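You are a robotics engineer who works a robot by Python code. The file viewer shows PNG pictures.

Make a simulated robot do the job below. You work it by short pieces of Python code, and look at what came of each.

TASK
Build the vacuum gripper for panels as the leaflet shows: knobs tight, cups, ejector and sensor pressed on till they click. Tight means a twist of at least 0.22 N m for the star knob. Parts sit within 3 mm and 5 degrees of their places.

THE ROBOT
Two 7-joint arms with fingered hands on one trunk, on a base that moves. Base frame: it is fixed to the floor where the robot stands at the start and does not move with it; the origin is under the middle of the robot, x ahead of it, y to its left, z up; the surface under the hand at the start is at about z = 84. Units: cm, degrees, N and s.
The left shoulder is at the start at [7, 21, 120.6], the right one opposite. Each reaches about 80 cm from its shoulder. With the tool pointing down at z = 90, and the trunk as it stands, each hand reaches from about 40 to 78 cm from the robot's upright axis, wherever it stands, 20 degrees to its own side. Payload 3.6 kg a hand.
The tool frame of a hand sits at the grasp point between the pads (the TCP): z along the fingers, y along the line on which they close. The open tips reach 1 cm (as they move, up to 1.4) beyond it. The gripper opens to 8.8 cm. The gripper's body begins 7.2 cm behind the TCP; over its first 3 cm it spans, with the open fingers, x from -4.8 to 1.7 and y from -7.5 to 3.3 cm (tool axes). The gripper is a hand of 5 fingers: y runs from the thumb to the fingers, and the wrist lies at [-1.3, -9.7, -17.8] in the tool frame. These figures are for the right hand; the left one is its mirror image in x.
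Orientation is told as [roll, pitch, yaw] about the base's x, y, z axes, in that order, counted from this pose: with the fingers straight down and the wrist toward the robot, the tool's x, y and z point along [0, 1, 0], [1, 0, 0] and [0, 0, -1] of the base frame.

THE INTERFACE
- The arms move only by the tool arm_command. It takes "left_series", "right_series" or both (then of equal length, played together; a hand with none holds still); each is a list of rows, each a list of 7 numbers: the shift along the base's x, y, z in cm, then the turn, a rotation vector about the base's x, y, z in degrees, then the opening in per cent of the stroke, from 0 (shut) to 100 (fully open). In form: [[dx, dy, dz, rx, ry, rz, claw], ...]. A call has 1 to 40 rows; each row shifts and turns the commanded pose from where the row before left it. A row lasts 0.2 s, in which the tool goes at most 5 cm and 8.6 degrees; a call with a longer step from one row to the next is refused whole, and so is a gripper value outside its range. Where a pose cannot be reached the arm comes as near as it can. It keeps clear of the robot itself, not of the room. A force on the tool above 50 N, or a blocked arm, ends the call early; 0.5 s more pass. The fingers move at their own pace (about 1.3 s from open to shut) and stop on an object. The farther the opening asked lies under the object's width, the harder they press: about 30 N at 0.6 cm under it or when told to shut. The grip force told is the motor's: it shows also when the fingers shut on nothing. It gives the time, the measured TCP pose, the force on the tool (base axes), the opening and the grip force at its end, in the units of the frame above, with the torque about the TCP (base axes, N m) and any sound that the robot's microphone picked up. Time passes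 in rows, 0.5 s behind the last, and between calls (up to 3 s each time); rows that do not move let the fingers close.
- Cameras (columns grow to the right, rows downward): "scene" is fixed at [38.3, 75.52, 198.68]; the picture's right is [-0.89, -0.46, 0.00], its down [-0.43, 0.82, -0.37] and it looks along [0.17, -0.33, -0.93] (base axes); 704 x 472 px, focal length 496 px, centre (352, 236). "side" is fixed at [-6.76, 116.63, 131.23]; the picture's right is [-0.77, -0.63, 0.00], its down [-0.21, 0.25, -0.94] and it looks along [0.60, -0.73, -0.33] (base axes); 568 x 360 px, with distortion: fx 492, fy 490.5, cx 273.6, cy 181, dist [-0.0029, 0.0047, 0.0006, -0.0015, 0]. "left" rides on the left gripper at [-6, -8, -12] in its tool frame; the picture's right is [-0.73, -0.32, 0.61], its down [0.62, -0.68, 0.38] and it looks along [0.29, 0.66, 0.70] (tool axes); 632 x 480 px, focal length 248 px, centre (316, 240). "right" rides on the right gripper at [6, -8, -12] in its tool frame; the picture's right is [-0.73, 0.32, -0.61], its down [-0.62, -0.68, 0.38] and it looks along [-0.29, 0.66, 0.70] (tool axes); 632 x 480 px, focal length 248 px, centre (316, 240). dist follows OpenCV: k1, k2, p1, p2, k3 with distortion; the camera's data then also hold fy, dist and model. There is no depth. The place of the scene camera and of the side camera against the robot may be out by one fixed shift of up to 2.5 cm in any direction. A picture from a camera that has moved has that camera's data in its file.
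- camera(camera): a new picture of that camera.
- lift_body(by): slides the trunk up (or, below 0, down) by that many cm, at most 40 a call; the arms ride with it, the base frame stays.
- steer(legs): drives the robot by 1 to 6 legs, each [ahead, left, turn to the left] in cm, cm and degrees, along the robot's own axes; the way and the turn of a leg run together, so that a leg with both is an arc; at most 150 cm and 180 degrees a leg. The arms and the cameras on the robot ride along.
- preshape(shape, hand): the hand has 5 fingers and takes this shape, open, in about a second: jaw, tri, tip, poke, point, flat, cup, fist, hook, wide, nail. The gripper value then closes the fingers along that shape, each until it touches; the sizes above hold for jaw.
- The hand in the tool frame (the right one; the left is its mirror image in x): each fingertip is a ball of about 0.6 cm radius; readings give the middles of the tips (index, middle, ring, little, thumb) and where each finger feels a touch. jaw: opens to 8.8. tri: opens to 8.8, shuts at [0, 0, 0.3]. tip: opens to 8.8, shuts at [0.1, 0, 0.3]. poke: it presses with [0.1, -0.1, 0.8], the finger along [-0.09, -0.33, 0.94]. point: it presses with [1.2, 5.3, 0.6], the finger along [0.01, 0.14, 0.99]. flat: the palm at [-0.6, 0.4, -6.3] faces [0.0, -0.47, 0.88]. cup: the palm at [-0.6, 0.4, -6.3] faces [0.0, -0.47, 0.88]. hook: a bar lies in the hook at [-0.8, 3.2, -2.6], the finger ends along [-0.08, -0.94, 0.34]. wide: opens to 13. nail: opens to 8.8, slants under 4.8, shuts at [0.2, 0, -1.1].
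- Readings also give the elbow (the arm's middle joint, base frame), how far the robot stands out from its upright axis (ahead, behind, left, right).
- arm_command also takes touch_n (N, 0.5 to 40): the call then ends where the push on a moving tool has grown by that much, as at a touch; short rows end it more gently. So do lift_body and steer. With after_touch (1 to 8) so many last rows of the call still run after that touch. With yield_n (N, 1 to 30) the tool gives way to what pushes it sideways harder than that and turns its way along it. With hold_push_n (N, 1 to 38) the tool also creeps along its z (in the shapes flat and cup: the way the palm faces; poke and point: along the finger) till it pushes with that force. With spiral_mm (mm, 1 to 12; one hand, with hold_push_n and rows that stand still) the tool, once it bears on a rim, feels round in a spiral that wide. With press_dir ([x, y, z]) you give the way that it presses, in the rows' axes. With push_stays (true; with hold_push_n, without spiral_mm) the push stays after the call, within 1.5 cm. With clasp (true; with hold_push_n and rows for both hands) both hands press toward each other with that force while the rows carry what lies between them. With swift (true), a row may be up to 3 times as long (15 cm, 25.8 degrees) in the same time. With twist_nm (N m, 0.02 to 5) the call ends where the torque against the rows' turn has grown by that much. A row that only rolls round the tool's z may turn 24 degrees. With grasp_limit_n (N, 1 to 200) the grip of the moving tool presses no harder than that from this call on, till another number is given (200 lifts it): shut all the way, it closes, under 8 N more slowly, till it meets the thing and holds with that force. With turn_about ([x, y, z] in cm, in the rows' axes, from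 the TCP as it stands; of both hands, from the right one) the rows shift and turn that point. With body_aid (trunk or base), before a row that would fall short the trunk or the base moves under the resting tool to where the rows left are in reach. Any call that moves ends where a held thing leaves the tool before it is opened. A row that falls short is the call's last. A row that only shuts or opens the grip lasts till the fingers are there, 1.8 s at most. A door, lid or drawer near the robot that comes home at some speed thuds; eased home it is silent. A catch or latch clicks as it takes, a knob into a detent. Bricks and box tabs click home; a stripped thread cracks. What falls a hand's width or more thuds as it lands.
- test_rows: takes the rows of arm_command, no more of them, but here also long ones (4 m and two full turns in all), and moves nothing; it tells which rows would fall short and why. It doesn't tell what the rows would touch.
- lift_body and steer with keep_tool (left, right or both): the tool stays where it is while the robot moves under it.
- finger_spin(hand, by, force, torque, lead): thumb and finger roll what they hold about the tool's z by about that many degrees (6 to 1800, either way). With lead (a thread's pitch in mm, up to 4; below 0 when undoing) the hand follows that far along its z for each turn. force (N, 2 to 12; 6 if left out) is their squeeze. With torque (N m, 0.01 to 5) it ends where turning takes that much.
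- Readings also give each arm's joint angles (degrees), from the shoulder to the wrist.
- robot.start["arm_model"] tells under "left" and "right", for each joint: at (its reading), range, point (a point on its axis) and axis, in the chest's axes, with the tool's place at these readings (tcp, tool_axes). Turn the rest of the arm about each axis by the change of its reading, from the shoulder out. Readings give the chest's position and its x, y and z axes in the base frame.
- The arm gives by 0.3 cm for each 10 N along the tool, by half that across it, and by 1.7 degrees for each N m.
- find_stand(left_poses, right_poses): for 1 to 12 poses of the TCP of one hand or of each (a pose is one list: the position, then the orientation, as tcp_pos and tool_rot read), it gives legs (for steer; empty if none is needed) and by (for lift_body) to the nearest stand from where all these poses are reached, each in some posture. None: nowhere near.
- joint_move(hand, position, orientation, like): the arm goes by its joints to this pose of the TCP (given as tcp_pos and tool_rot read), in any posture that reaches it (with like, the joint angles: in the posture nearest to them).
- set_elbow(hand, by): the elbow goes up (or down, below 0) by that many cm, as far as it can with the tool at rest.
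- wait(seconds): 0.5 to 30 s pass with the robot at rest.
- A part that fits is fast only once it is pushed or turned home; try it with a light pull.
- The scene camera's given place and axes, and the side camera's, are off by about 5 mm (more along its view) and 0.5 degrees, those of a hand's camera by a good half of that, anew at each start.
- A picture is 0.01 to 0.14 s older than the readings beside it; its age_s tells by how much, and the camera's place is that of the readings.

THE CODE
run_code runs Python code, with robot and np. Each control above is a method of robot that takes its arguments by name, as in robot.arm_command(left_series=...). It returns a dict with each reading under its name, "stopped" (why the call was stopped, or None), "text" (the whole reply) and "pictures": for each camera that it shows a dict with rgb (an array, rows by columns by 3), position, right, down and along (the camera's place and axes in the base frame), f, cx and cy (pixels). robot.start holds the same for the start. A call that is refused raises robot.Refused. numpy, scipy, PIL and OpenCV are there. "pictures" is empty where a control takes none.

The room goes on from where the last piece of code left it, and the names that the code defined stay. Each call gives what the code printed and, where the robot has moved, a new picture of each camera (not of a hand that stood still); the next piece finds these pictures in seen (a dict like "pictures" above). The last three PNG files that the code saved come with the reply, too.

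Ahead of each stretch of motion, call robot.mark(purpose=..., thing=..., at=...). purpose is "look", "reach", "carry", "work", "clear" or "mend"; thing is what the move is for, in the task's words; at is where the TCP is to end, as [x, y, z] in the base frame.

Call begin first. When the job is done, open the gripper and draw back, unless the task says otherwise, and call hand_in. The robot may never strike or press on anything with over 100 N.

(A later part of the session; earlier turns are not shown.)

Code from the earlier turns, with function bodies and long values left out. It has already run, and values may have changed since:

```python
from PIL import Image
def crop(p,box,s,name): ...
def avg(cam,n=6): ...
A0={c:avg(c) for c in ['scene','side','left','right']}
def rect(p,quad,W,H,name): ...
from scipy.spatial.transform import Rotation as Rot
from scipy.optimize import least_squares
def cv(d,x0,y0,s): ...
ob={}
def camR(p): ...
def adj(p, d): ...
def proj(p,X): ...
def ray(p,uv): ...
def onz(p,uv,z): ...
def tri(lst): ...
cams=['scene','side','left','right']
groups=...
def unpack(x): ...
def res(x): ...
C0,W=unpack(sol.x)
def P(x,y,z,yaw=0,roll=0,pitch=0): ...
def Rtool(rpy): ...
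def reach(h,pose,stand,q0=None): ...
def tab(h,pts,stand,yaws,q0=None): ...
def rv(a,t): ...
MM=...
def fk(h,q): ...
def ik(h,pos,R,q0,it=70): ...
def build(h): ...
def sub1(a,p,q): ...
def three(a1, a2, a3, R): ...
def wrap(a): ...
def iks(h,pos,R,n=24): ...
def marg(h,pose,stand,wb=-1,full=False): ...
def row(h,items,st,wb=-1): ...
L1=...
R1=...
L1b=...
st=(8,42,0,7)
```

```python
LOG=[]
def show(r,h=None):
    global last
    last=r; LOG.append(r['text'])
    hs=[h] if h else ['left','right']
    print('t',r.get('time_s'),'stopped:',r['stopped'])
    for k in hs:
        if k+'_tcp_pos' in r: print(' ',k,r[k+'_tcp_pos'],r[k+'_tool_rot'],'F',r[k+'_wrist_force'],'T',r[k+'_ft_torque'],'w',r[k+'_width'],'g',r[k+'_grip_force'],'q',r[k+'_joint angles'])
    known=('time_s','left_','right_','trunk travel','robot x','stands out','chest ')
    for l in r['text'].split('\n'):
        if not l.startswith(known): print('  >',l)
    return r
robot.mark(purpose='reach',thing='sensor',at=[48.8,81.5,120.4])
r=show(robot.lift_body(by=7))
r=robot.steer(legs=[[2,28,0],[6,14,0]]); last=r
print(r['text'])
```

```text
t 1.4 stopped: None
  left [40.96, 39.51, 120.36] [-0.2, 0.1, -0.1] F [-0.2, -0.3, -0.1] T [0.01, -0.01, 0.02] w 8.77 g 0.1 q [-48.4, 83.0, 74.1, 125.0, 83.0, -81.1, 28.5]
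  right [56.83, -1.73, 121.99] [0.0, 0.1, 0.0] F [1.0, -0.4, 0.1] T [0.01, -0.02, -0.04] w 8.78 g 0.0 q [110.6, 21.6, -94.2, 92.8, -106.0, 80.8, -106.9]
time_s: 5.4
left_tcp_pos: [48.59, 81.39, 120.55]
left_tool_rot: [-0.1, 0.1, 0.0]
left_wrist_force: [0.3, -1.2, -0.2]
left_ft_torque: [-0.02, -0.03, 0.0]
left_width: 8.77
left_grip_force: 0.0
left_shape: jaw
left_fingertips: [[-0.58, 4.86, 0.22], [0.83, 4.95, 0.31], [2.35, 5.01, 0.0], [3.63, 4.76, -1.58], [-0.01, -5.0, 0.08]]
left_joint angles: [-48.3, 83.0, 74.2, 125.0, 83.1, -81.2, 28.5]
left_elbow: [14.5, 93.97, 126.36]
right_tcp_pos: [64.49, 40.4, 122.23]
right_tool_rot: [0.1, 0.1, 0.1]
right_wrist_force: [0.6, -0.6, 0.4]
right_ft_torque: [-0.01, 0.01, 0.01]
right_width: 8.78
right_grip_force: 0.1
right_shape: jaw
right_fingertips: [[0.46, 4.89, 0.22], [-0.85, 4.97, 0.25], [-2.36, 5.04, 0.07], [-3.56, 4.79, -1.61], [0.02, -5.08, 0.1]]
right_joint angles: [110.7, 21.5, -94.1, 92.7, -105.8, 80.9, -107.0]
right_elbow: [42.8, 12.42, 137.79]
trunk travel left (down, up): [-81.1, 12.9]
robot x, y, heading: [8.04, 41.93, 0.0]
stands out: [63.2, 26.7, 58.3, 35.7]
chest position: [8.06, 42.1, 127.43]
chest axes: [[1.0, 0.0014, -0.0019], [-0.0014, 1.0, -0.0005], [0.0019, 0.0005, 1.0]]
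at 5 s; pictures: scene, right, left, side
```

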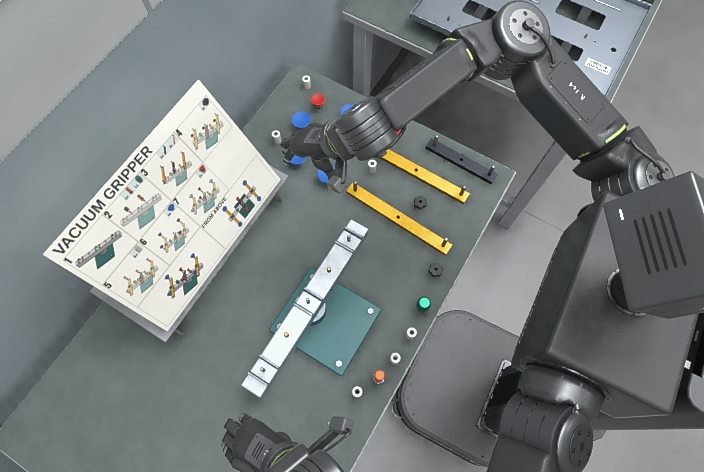

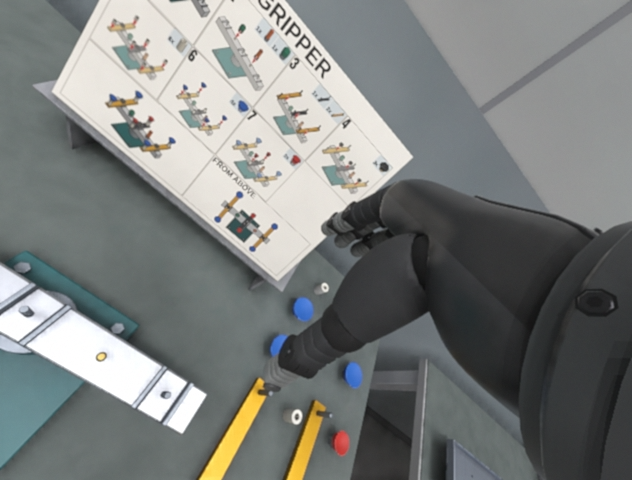

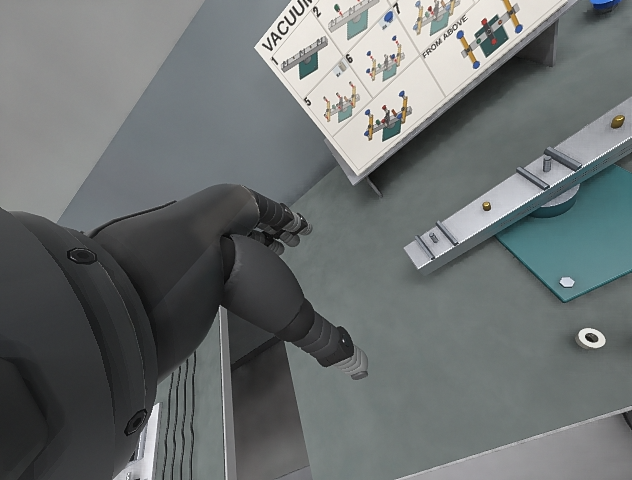

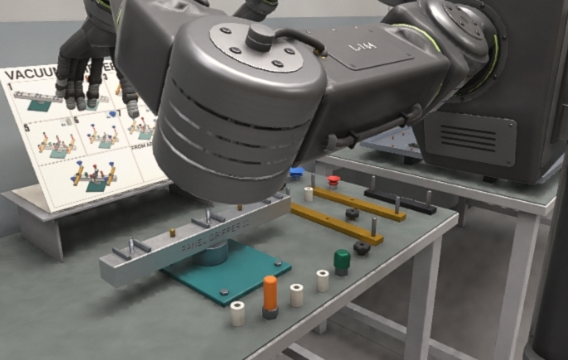

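```python
A1={c:avg(c,5) for c in ['scene','left','right']}
for c in ['left','right']: print(c,A1[c]['position'],seen[c]['position'])
crop(A1['right'],(50,0,420,300),4,'a.png')
crop(A1['right'],(0,240,370,480),4,'b.png')
crop(A1['left'],(390,80,632,360),5,'c.png')
```

```text
left [ 40.65  75.46 132.75] [ 40.65  75.46 132.75]
right [ 56.5   46.41 134.08] [ 56.5   46.41 134.08]
at 5 s; pictures: a.png, b.png, c.png
```

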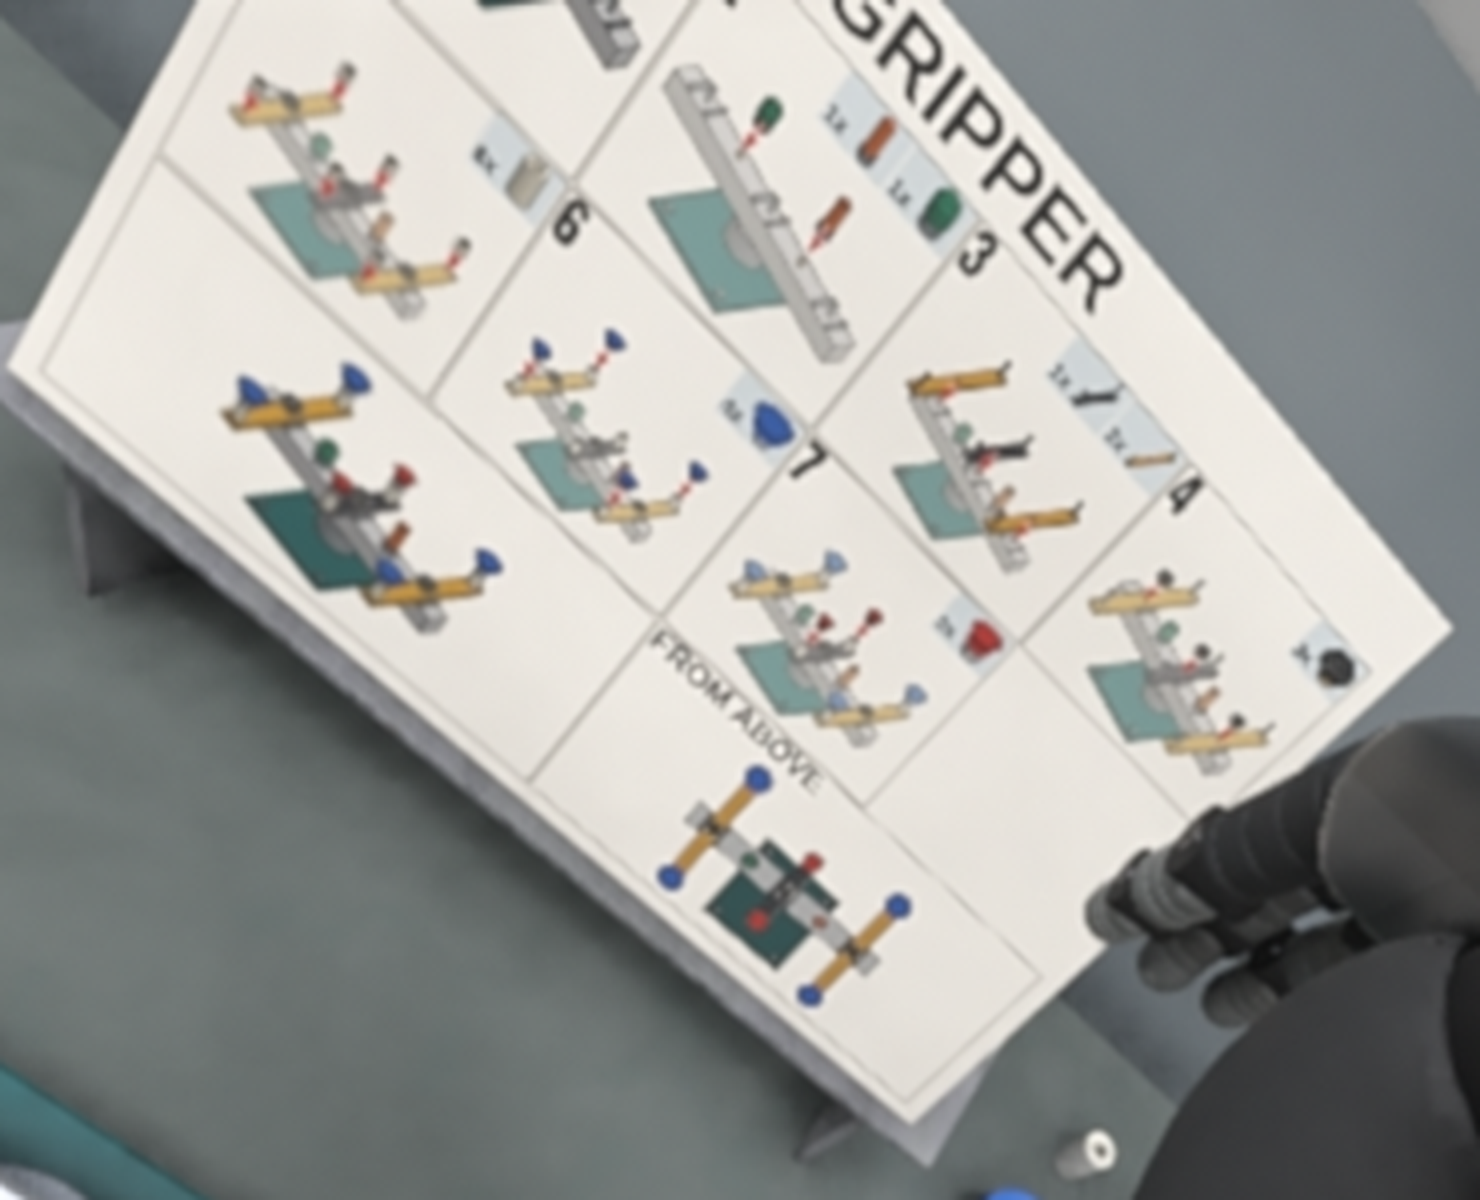

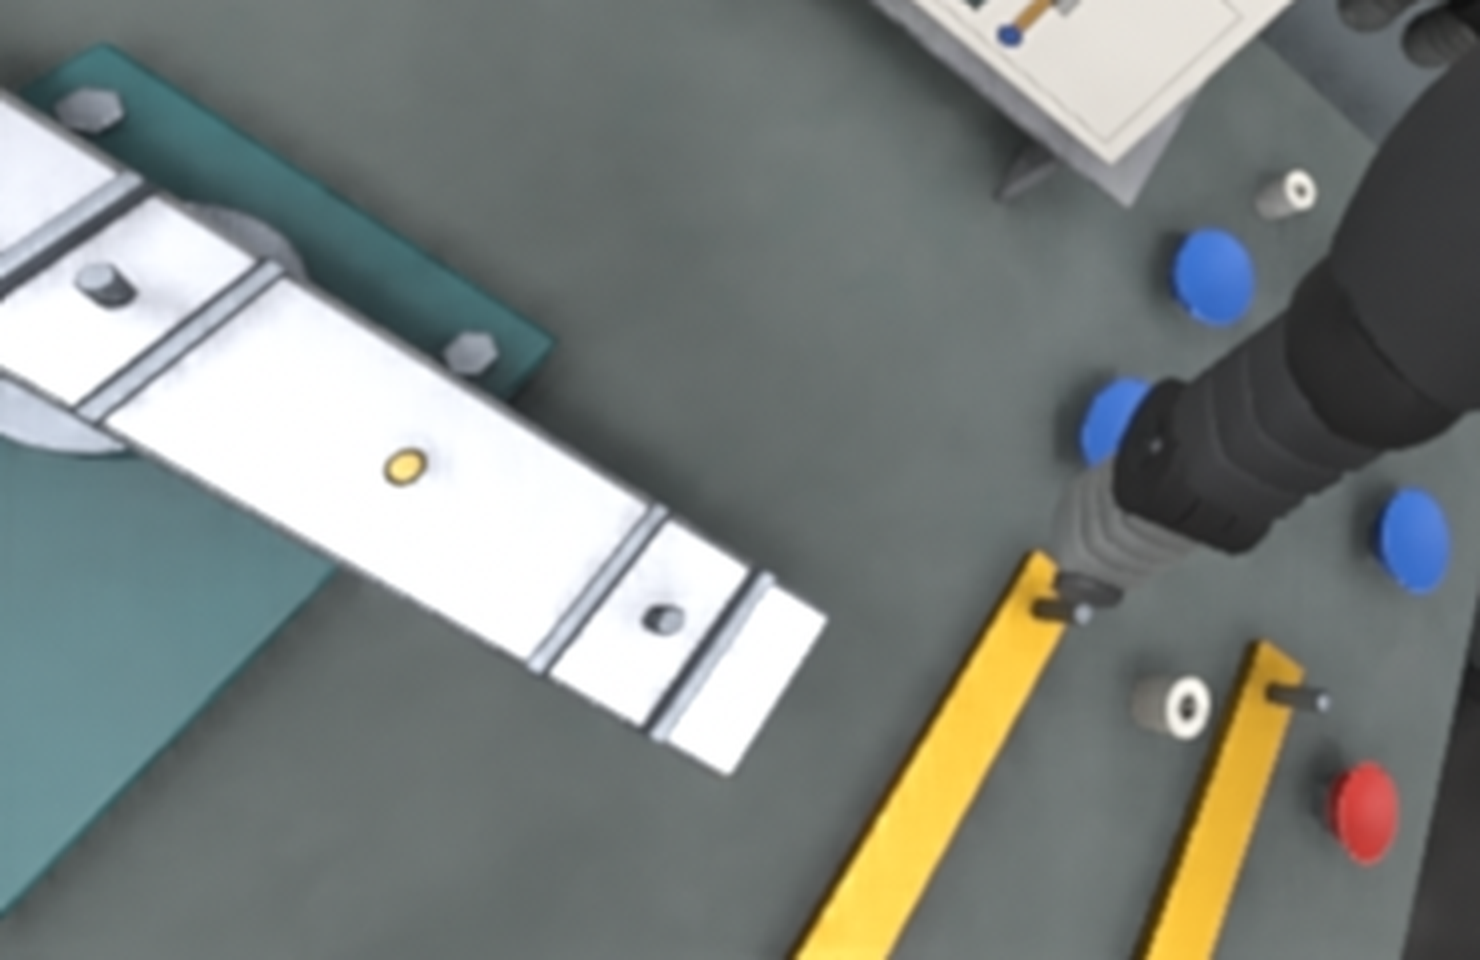

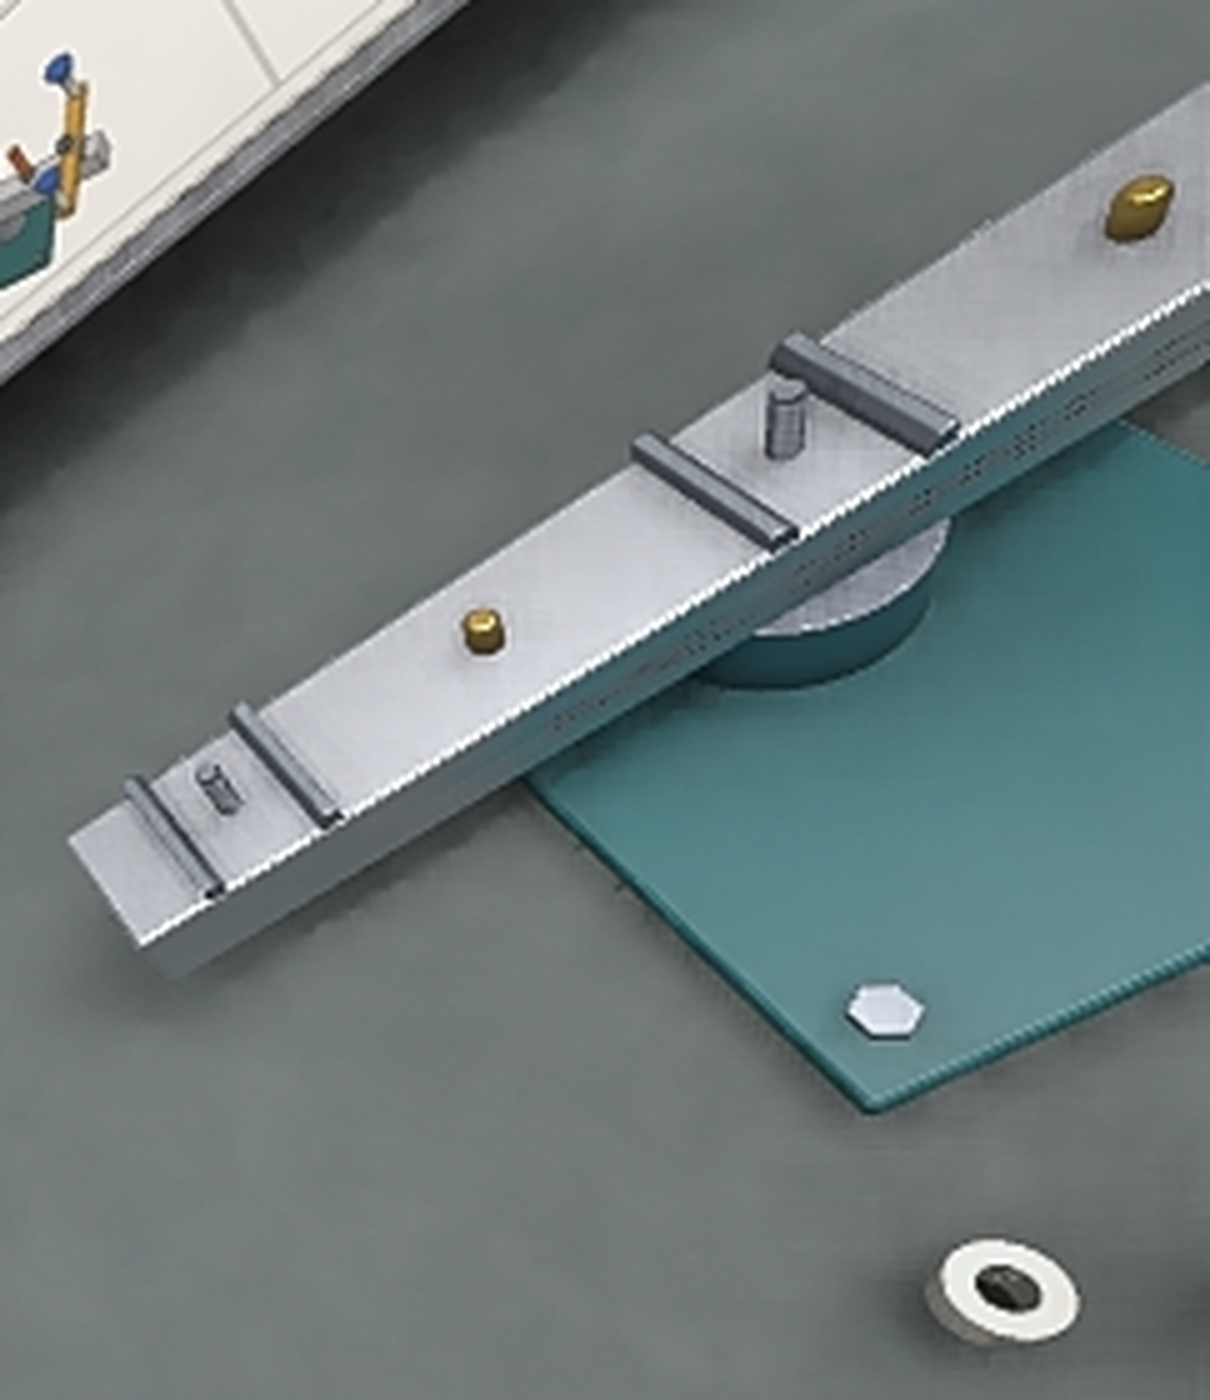

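```python
VIEWS=[(c,A0[c],ob[c]) for c in cams]
VIEWS.append(('right',A1['right'],cv(dict(tM=(96,276),nR=(405,466),tR=(667,619),cRf=(828,619),cRn=(729,775),Af=(1083,612),Bf=(1322,700),s3=(1187,708),r2=(1367,812),b1=(1416,540),b3=(1214,277),s2=(1299,190)),0,240,4)))
VIEWS.append(('left',A1['left'],cv(dict(tL=(208,772),tM=(787,388),nL=(482,617),nR=(1152,188),cLf=(67,840),cLn=(141,945),bo2=(886,1008),s6=(1008,1288)),390,80,5)))
MT={}
EXTRA=[]
def bundle(verbose=True):
    global W,MT,CV,C0
    names=sorted({k for v in VIEWS for k in v[2]}); hv=[i for i,v in enumerate(VIEWS) if v[0] in('left','right')]
    for k in names:
        if k not in W: W[k]=tri([(cal(v[0],v[1]),v[2][k]) for v in VIEWS if k in v[2]])
    n0=27+6*len(hv)
    def unpack(x):
        C=[]
        for i,(c,p,o) in enumerate(VIEWS):
            j=cams.index(c); d=x[3+6*j:9+6*j]
            if i in hv: d=d+x[27+6*hv.index(i):33+6*hv.index(i)]
            q=adj(p,d)
            if j<2: q['position']=q['position']+x[:3]
            C.append(q)
        return C,dict(zip(names,x[n0:].reshape(-1,3)))
    def res(x):
        C,X=unpack(x); r=[x[:3]/1.5]
        for j in range(4): r.append(x[3+6*j:9+6*j]/(np.array([.4,.4,.7,.4,.4,.4]) if j<2 else np.array([.25,.25,.4,.25,.25,.25])))
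        r.append(x[27:n0]/np.tile([.09,.09,.09,.09,.09,.09],len(hv)))
        for q,(c,p,o) in zip(C,VIEWS):
            ks=list(o); e=((np.atleast_2d(proj(q,[X[k] for k in ks]))-np.array([o[k] for k in ks]))/0.35).ravel(); r.append(e/(1+(e/2)**2)**.25)
        for g in groups:
            z=np.array([X[k][2] for k in g if k in X]); r.append((z-z.mean())/0.03)
        for f in EXTRA: r.append(np.atleast_1d(f(X)))
        return np.concatenate(r)
    s=least_squares(res,np.r_[np.zeros(n0),np.array([W[k] for k in names]).ravel()])
    CV,X=unpack(s.x); W.update(X)
    for j,c in enumerate(cams): MT[c]=s.x[3+6*j:9+6*j]
    MT['shift']=s.x[:3]; C0['scene'],C0['side']=CV[0],CV[1]
    if verbose:
        print('cost',round(s.cost,1),{k:v.round(2).tolist() for k,v in MT.items()})
        print('per view',s.x[27:n0].reshape(-1,6)[-3:])
        for q,(c,p,o) in list(zip(CV,VIEWS))[-2:]: print(c,{k:np.round(proj(q,W[k])-o[k],1).tolist() for k in o})
def cal(c,p):
    q=adj(p,MT[c])
    if c in('scene','side'): q['position']=q['position']+MT['shift']
    return q
bundle()
for k in ['gr','og','nL','nR','tL','tM','tR','cLf','Ah','Af','s6']: print(k,W[k])
st=(8,42,0,7)
mg,qr,el=marg('right',P(52.5,10.8,104,85),st,full=True)
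robot.mark(purpose='reach',thing='second yellow arm',at=[52.5,10.8,104])
try: r=show(robot.joint_move(hand='right',position=[52.5,10.8,104],orientation=[0,0,85],like=[float(a) for a in qr]))
except robot.Refused as e: print('refused',e)
```

```text
cost 40.8 {'scene': [0.0, -0.08, -0.03, -0.26, 0.17, -0.19], 'side': [-0.03, -0.02, -0.18, -0.06, 0.17, 0.18], 'left': [-0.02, 0.07, -0.37, -0.12, -0.02, 0.1], 'right': [-0.02, -0.03, 0.43, 0.24, 0.04, 0.12], 'shift': [0.38, -0.12, 1.13]}
per view [[-0.03 -0.   -0.   -0.03 -0.01  0.04]
 [ 0.03 -0.    0.02  0.07  0.02 -0.02]
 [ 0.04  0.07  0.07 -0.07 -0.02 -0.03]]
right {'tM': [0.1, -0.1], 'nR': [0.0, 0.0], 'tR': [0.1, 0.3], 'cRf': [-0.2, 0.0], 'cRn': [-0.0, 0.1], 'Af': [-0.2, -0.2], 'Bf': [0.1, 0.0], 's3': [0.1, -0.4], 'r2': [-0.0, 0.0], 'b1': [-0.2, -0.0], 'b3': [0.2, -0.1], 's2': [0.1, -0.1]}
left {'tL': [0.1, 0.3], 'tM': [0.2, 0.5], 'nL': [-0.0, 0.2], 'nR': [-0.3, -0.4], 'cLf': [0.0, 0.1], 'cLn': [0.1, -0.4], 'bo2': [-0.1, -0.0], 's6': [0.1, -0.1]}
gr [36.49 43.02 88.63]
og [38.32 62.36 91.12]
nL [59.68 64.6  94.39]
nR [58.6  47.63 94.38]
tL [60.12 73.14 95.72]
tM [59.16 56.16 95.74]
tR [58.08 39.23 95.7 ]
cLf [62.7  77.88 93.  ]
Ah [51.51 25.22 85.51]
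Af [64.6  23.5  89.65]
s6 [41.1  67.42 87.5 ]
t 10.4 stopped: None
  left [48.63, 81.39, 120.52] [-0.1, 0.1, 0.0] F [0.6, 0.1, -0.9] T [0.0, -0.01, 0.0] w 8.77 g 0.1 q [-48.4, 83.0, 74.2, 124.8, 83.1, -81.1, 28.4]
  right [52.43, 10.75, 103.97] [0.0, 0.2, 85.2] F [0.3, 0.0, -0.2] T [-0.01, -0.02, 0.05] w 8.78 g 0.0 q [86.6, 75.6, -96.0, 99.5, 122.7, -65.5, -71.5]
at 10 s; pictures: scene, right, side
```

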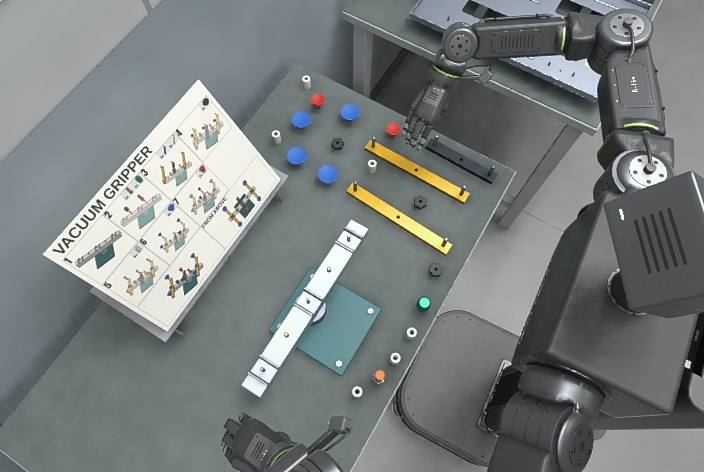

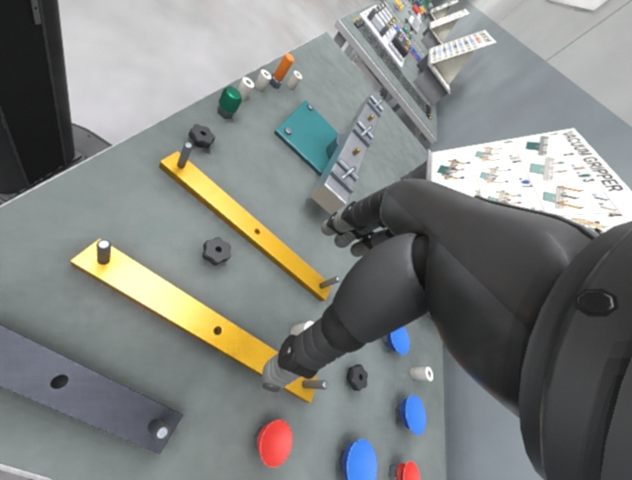

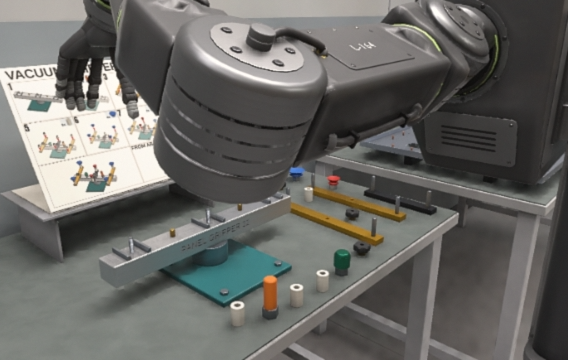

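```python
from PIL import ImageDraw
A2=avg('right',4)
robot.mark(purpose='reach',thing='sensor',at=[37,43.5,98])
r=show(robot.preshape(shape='tri',hand='left'),'left'); print(r['left_fingertips'])
mg,ql,el=marg('left',P(37,43.5,98,-95),st,full=True)
try: r=show(robot.joint_move(hand='left',position=[37,43.5,98],orientation=[0,0,-95],like=[float(a) for a in ql]),'left')
except robot.Refused as e: print('refused',e)
crop(A2,(0,40,440,480),3.2,'a.png')
```

```text
t 11.3 stopped: None
  left [48.64, 81.39, 120.52] [-0.1, 0.1, 0.0] F [0.5, 0.2, -0.6] T [-0.03, 0.0, -0.02] w 8.63 g 0.1 q [-48.4, 83.0, 74.2, 124.8, 83.1, -81.1, 28.4]
[[-0.74, 4.86, 0.23], [0.71, 4.93, 0.29], [2.17, -0.54, -4.39], [3.11, -0.75, -4.69], [-0.01, -5.0, 0.08]]
t 15.1 stopped: None
  left [37.12, 43.29, 97.78] [0.2, 0.0, -95.2] F [-0.9, -0.1, -0.2] T [0.01, 0.02, 0.01] w 8.63 g 0.0 q [52.3, 43.0, -77.7, 134.4, 66.4, -61.6, -10.1]
at 15 s; pictures: scene, left, side, a.png
```

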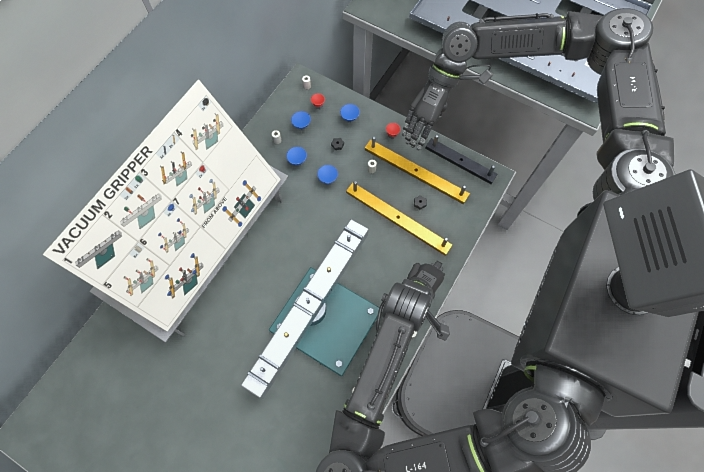

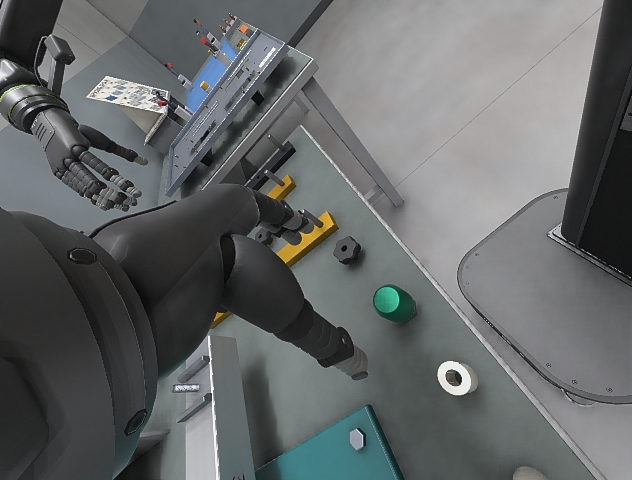

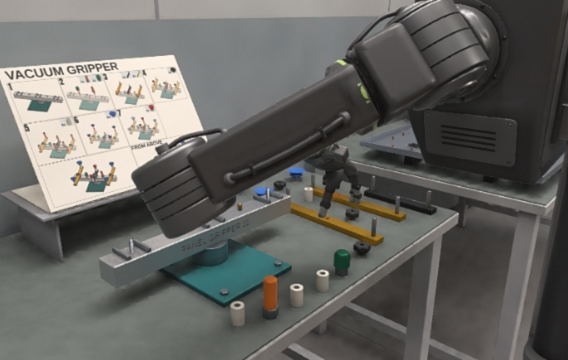

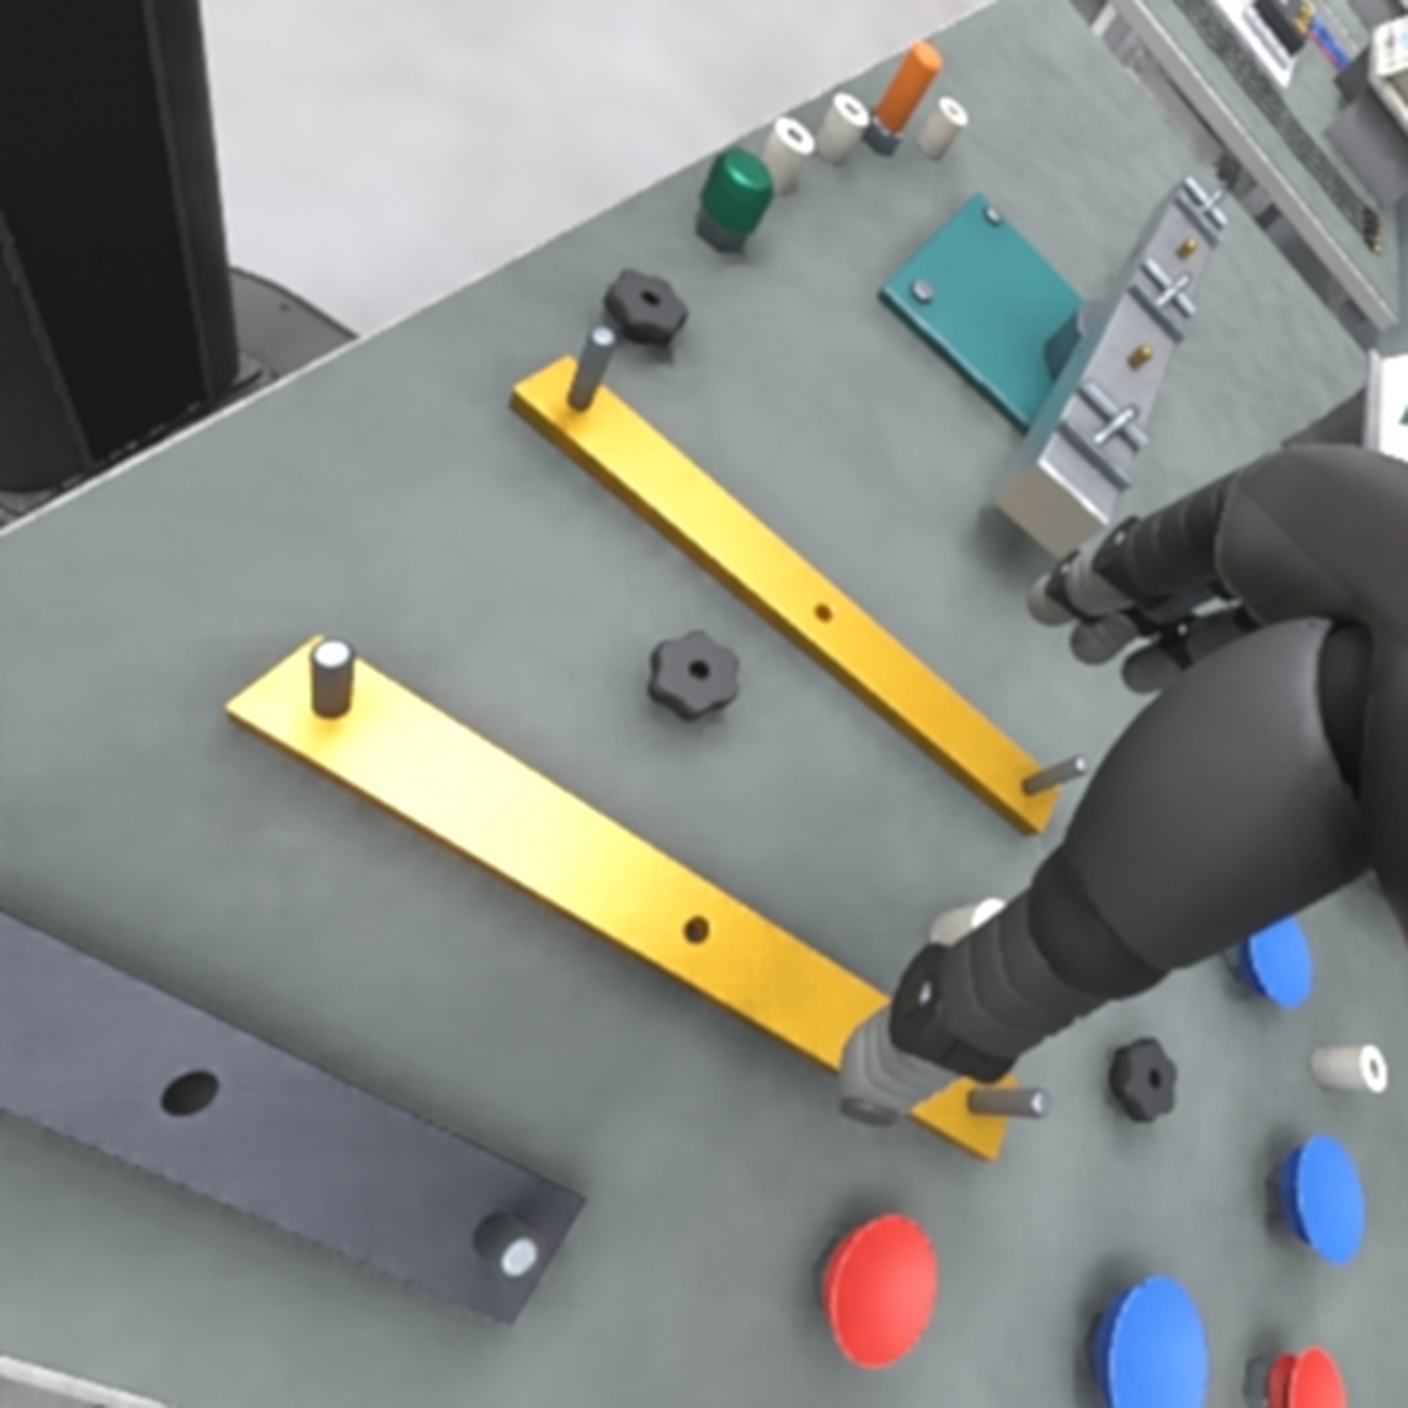

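```python
VIEWS.append(('right',A2,cv(dict(s4=(793,135),s5=(850,109),s6=(952,111),k3=(650,298),An=(603,337),Ah=(823,612),Af=(1081,765),k2=(699,669),Bn=(333,654),Bh=(696,930),Bf=(1039,1103),Ch=(190,1093),Cf=(518,1256),r2=(885,1291),k1=(1155,1079),s2=(1374,1069),b2=(1329,1199),bo1=(923,289),bo2=(993,213),cRn=(1040,463),cRf=(1108,523)),0,40,3.2)))
A3=avg('left',4)
crop(A3,(160,110,500,470),4,'a.png')
def over(p,box,s,name,pts=None,circ=(),segs=()):
    im=Image.fromarray(p['rgb']).crop(box); im=im.resize((int(im.width*s),int(im.height*s)),Image.BICUBIC); d=ImageDraw.Draw(im)
    def T(X): return (np.atleast_2d(proj(p,X))-np.array(box[:2]))*s
    for k,X in (pts or {}).items():
        if (np.array(X)-p['position'])@p['along']<1: continue
        u,v=T(X)[0]; d.line([u-4,v,u+4,v],fill=(255,0,255)); d.line([u,v-4,u,v+4],fill=(255,0,255)); d.text((u+6,v+4),k,fill=(255,0,255))
    for c,r_ in circ:
        a=np.linspace(0,2*np.pi,49); d.line([tuple(x) for x in T(np.array(c)+r_*np.c_[np.cos(a),np.sin(a),0*a])],fill=(255,0,255))
    for sg in segs: d.line([tuple(x) for x in T(sg)],fill=(255,0,255))
    im.save(name)
```

```text
at 15 s; pictures: a.png
```

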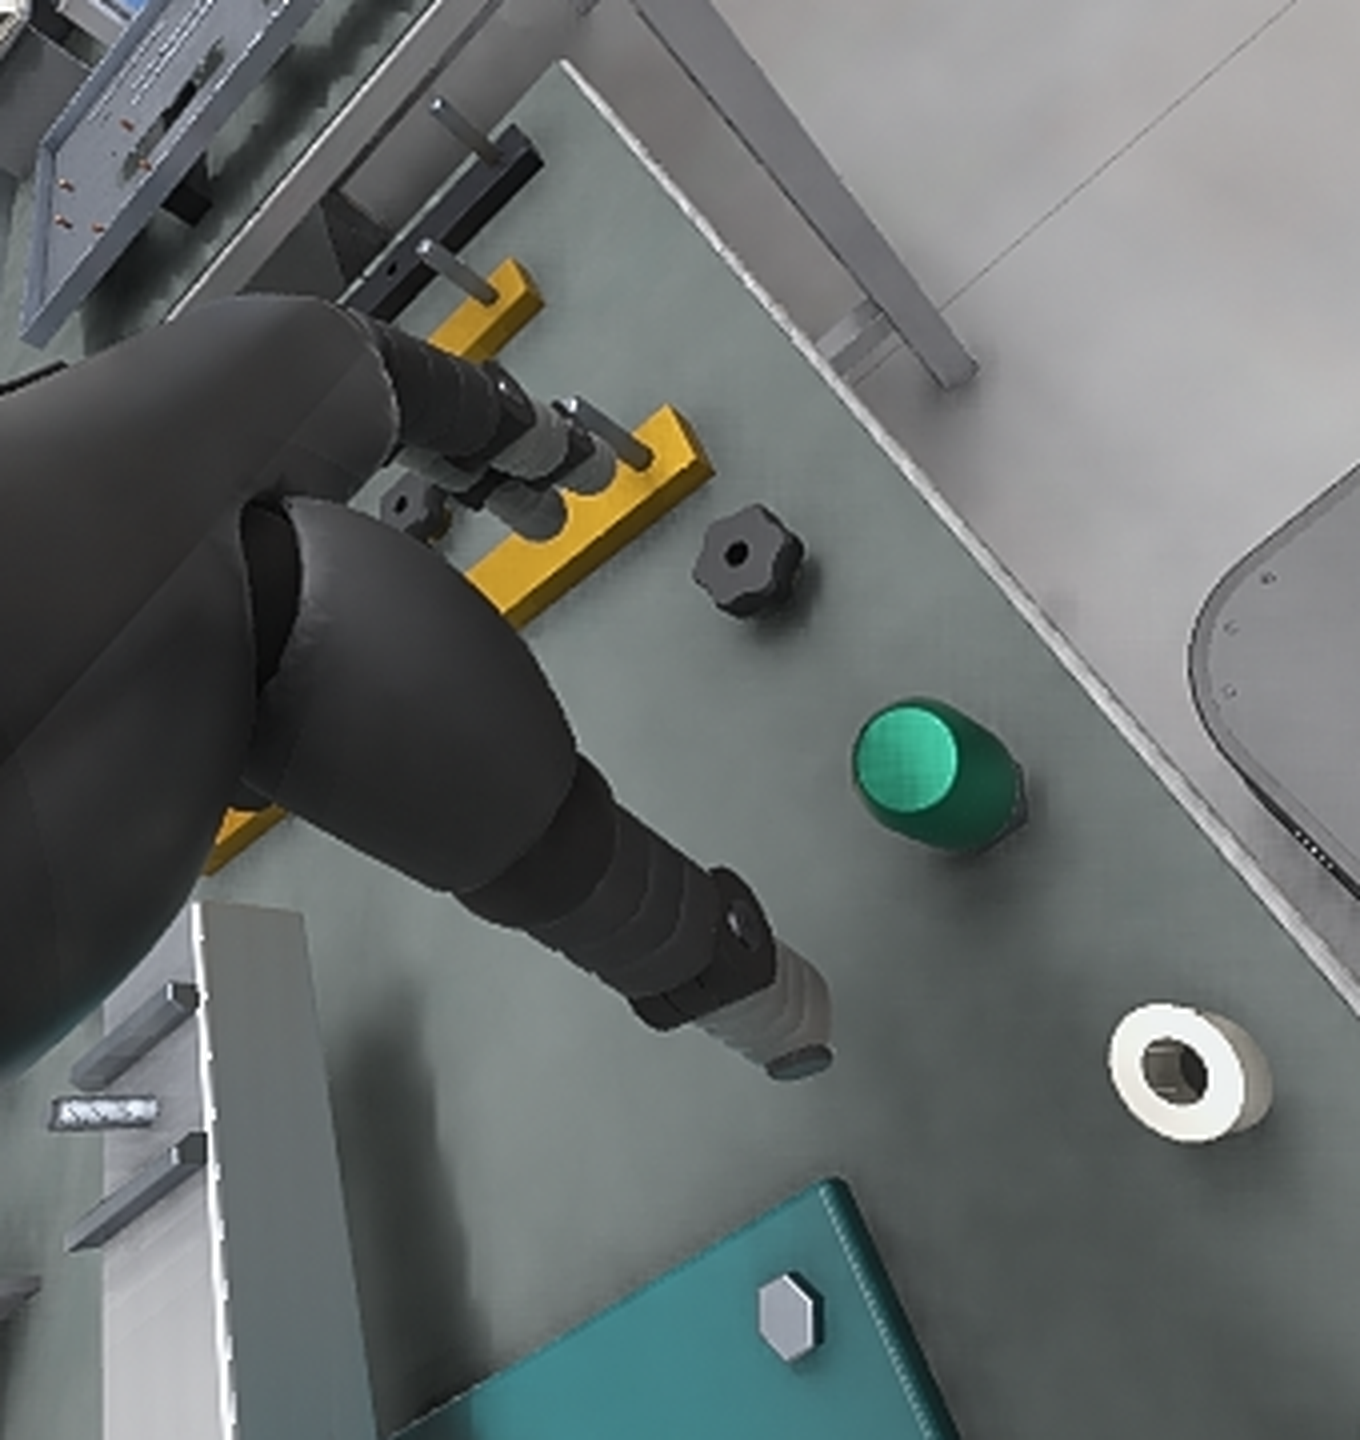

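```python
VIEWS.append(('left',A3,cv(dict(gr=(907,758),s4=(1175,1071),k3=(736,552),k2=(402,503),bo1=(786,1316),Bn=(425,247),Cn=(437,104),Ch=(392,270),cRn=(195,904),tR=(52,1113)),160,110,4)))
bundle()
for k in sorted(W): print(k,W[k],end='; ')
q=CV[-1]
def dz(p,z): return np.array([p[0],p[1],z])
over(q,(160,220,500,460),4.4,'a.png',circ=[(W['gr'],0.9),(dz(W['gr'],87.9),1.3),(dz(W['gr'],85.7),1.3),(W['s4'],1.1),(W['s4'],0.5),(dz(W['s4'],84.2),1.1),(W['k3'],1.7),(W['k3'],.4),(W['tR'],.4),(dz(W['tR'],93),.4)])
for uv in [(168,984),(196,984),(198,1010),(180,1134),(207,1134),(207,1162),(305,913)]:
    o,d=ray(q,(160+uv[0]/4,110+uv[1]/4)); n=np.array([.998,-.0586,0]); t=((W['cRn']-o)@n)/(d@n); print(uv,o+d*t)
```

```text
cost 58.6 {'scene': [0.07, -0.1, -0.06, -0.28, 0.08, -0.17], 'side': [-0.08, -0.02, -0.19, -0.07, 0.14, 0.21], 'left': [-0.0, 0.17, -0.61, -0.11, -0.05, 0.05], 'right': [-0.03, 0.13, 0.26, 0.31, 0.05, 0.14], 'shift': [0.08, -0.23, 1.29]}
per view [[ 0.04  0.05  0.04 -0.06 -0.   -0.02]
 [-0.03  0.02  0.06  0.07 -0.06 -0.05]
 [ 0.    0.04  0.02 -0.02 -0.03 -0.04]]
right {'s4': [0.3, -0.1], 's5': [0.3, 0.1], 's6': [0.2, -0.1], 'k3': [-0.0, -0.1], 'An': [-0.2, 0.1], 'Ah': [0.1, 0.1], 'Af': [0.3, -0.1], 'k2': [-0.0, -0.0], 'Bn': [-0.0, 0.0], 'Bh': [0.1, 0.1], 'Bf': [0.2, 0.1], 'Ch': [-0.0, 0.1], 'Cf': [0.1, 0.1], 'r2': [-0.1, -0.4], 'k1': [-0.2, 0.1], 's2': [-0.2, 0.0], 'b2': [0.1, -0.3], 'bo1': [-0.2, 0.3], 'bo2': [0.1, 0.1], 'cRn': [-0.2, -0.4], 'cRf': [-0.7, 0.0]}
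left {'gr': [-0.2, 0.0], 's4': [0.1, -0.1], 'k3': [0.2, 0.1], 'k2': [-0.3, 0.4], 'bo1': [-0.0, 0.1], 'Bn': [0.1, 0.1], 'Cn': [-0.1, -0.0], 'Ch': [0.0, -0.3], 'cRn': [-0.1, -0.8], 'tR': [0.3, 0.3]}
Af [64.4  23.45 89.77]; Ah [51.28 25.19 85.64]; An [38.2  26.88 89.78]; Bf [66.14  9.71 89.76]; Bh [52.99 10.82 85.63]; Bn [39.85 11.94 89.78]; Cf [51.9   1.69 89.79]; Ch [43.79  2.47 85.64]; Cn [35.59  3.17 89.79]; b1 [76.15  3.95 87.38]; b2 [86.73 12.21 87.36]; b3 [82.13 22.44 87.36]; b4 [72.34 23.43 87.37]; bo1 [46.52 49.84 85.96]; bo2 [47.36 63.84 85.96]; cLf [62.49 77.84 93.14]; cLn [57.9  78.   93.16]; cRf [59.88 34.15 93.16]; cRn [55.32 34.44 93.12]; gr [36.26 43.   88.74]; k1 [74.88 13.55 86.45]; k2 [48.08 19.02 86.46]; k3 [37.21 33.58 86.46]; nL [59.47 64.56 94.53]; nR [58.4  47.58 94.52]; og [38.1  62.32 91.26]; r1 [85.91  4.45 87.37]; r2 [63.47  3.32 87.37]; s1 [92.09  0.04 87.62]; s2 [90.29 19.41 87.63]; s3 [63.59 15.47 87.62]; s4 [35.91 50.23 87.62]; s5 [36.7  57.04 87.61]; s6 [40.89 67.37 87.62]; tL [59.9  73.11 95.88]; tM [58.96 56.1  95.89]; tR [57.87 39.17 95.87]; tab [29.6  -2.56 83.4 ]; (168, 984) [55.47 37.03 94.09]
(196, 984) [55.47 36.98 93.24]
(198, 1010) [55.51 37.71 93.22]
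(180, 1134) [55.7  40.86 93.92]
(207, 1134) [55.7  40.89 93.18]
(207, 1162) [55.74 41.54 93.23]
(305, 913) [55.32 34.37 89.16]
at 15 s; pictures: a.png
```

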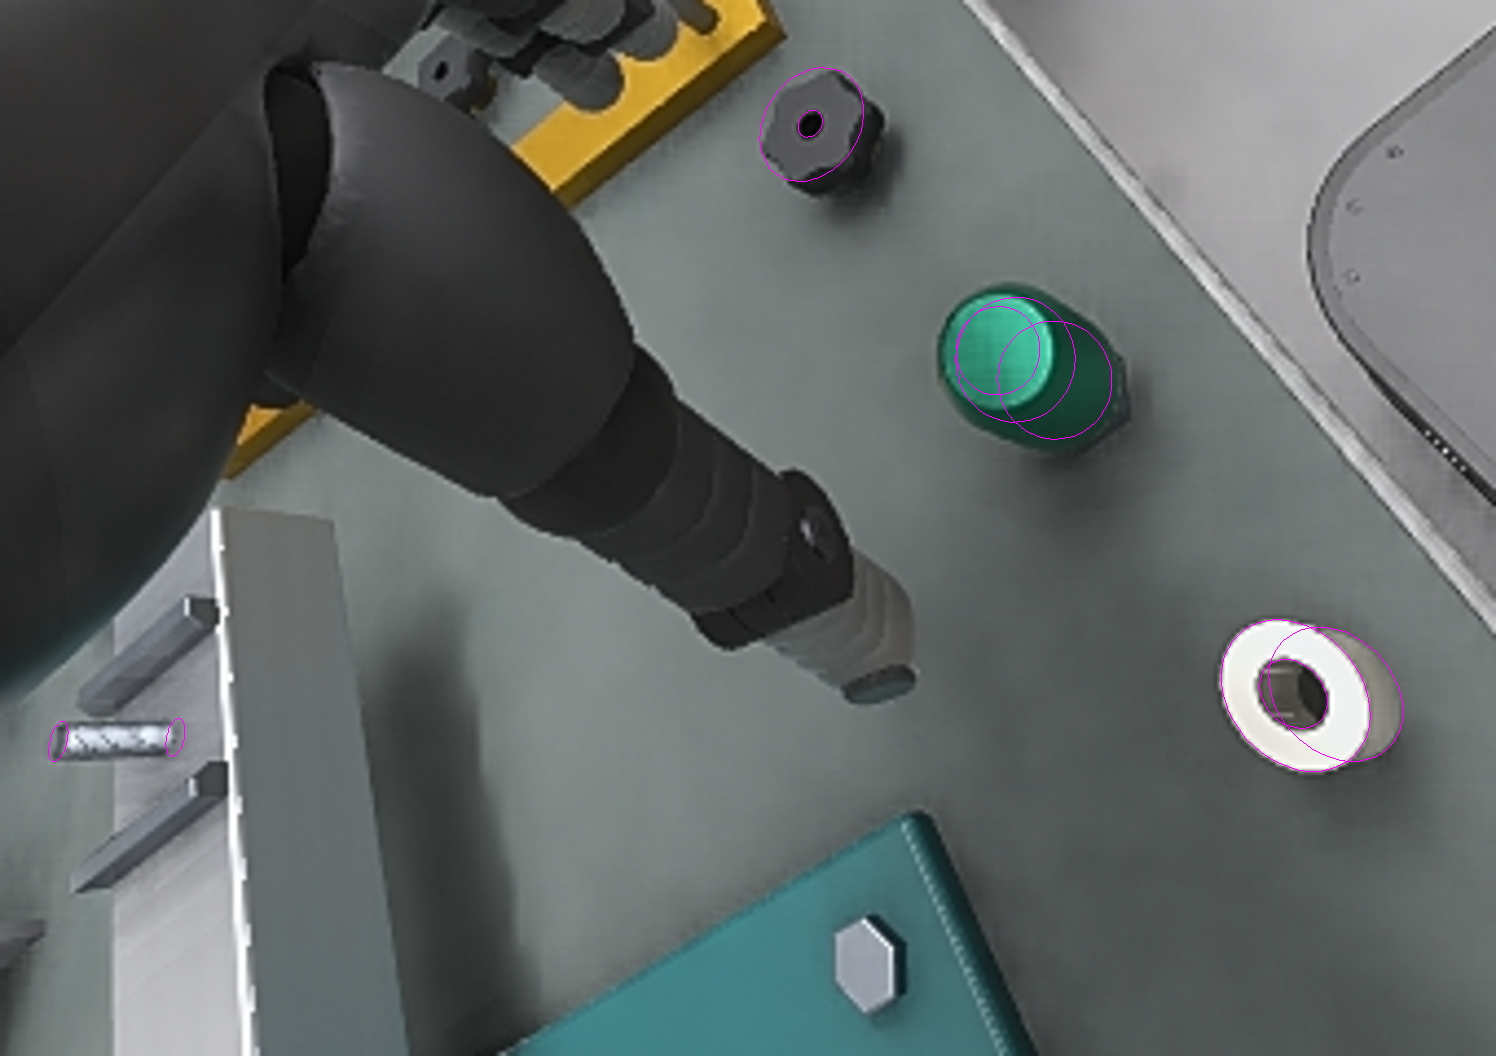

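```python
from scipy.interpolate import CubicSpline, PchipInterpolator
OP={'left':100.,'right':100.}
def pose(h): return np.array(last[h+'_tcp_pos'],float),Rtool(last[h+'_tool_rot'])
def rows_to(h,wps,op=None,v=3.6,w=7.0,start=None,minrows=2,op_by=0.8,rad=3.0):
    """wps: list of (x,y,z[,yaw or rpy]); corners are rounded; eased speed"""
    p0,Rs=start or pose(h); Ps=[p0]; Rl=[Rs]
    for wp in wps:
        Ps.append(np.array(wp[:3],float))
        if len(wp)>3: Rl.append(Rtool([0,0,wp[3]]) if np.isscalar(wp[3]) else Rtool(wp[3]))
        else: Rl.append(Rl[-1])
    Q=[np.r_[p,np.degrees(Rot.from_matrix(R@Rs.T).as_rotvec())] for p,R in zip(Ps,Rl)]
    pts=[Q[0]]
    for i in range(1,len(Q)-1):
        a,b,c=Q[i-1],Q[i],Q[i+1]; la=np.linalg.norm((b-a)[:3])+1e-6; lc=np.linalg.norm((c-b)[:3])+1e-6
        s=b+(a-b)*min(rad/la,.45); e=b+(c-b)*min(rad/lc,.45)
        for t in np.linspace(0,1,9): pts.append((1-t)**2*s+2*t*(1-t)*b+t*t*e)
    pts.append(Q[-1]); pts=np.array(pts); d=np.diff(pts,axis=0)
    L=np.r_[0,np.cumsum(np.maximum(np.linalg.norm(d[:,:3],axis=1)/v,np.linalg.norm(d[:,3:],axis=1)/w)+1e-9)]
    n=max(minrows,int(np.ceil(L[-1]+min(3,1+L[-1]))))
    k=np.arange(n)+.5; sp=np.minimum(1,np.minimum(k/2.5,(n-k)/3.5)); s=np.r_[0,np.cumsum(sp)]/sp.sum()*L[-1]
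    T=np.array([np.interp(s,L,pts[:,j]) for j in range(6)]).T
    o0=OP[h]; o1=o0 if op is None else op; out=[]
    for i in range(n):
        dr=(Rot.from_rotvec(T[i+1,3:],degrees=True)*Rot.from_rotvec(T[i,3:],degrees=True).inv()).as_rotvec(degrees=True)
        out.append([*map(float,T[i+1,:3]-T[i,:3]),*map(float,dr),float(o0+(o1-o0)*min(1,(i+1)/(n*op_by)))])
    return out
def run(h,rows,test=True,**kw):
    if test:
        t=robot.test_rows(**{h+'_series':rows})['text']
        if not t.startswith('every row is in reach'): print(t); raise RuntimeError('not reachable')
    r=robot.arm_command(**{h+'_series':rows},**kw); OP[h]=rows[-1][6]; return show(r,h)
def go(h,wps,op=None,kw={},**k): return run(h,rows_to(h,wps,op,**k),**kw)
def grip(h,op,**kw): return run(h,[[0,0,0,0,0,0,op]],test=False,**kw)
def tips(h): print('  tips',last[h+'_fingertips'],[ (k,v) for k,v in last.items() if 'touch' in k])
robot.mark(purpose='reach',thing='sensor',at=[36.27,43.0,87.4])
go('left',[(36.27,43.0,92,-95),(36.27,43.0,87.4,-95)],op=58,op_by=.5)
tips('left')
G0=avg('left',3)
q=cal('left',G0); over(q,(220,190,440,380),6,'a.png',circ=[(W['gr'],1.1),(dz(W['gr'],87.9),1.55),(dz(W['gr'],85.7),1.55)],pts={str(i):pose('left')[0]+pose('left')[1]@np.array(t) for i,t in enumerate(last['left_fingertips'])})
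```

```text
t 16.8 stopped: None
  left [36.24, 43.16, 87.56] [-0.2, 0.0, -94.9] F [0.2, 0.3, 0.2] T [-0.02, -0.02, 0.02] w 5.07 g 0.2 q [41.7, 41.2, -84.4, 122.9, 56.0, -51.3, -17.9]
  > left joints allow a turn about the tool's z of: [220.0, -100.0]
  tips [[-0.71, 3.08, 0.4], [0.74, 3.06, 0.3], [2.15, -0.6, -4.7], [3.05, -0.69, -5.25], [-0.02, -3.19, 0.14]] []
at 17 s; pictures: scene, left, side, a.png
```

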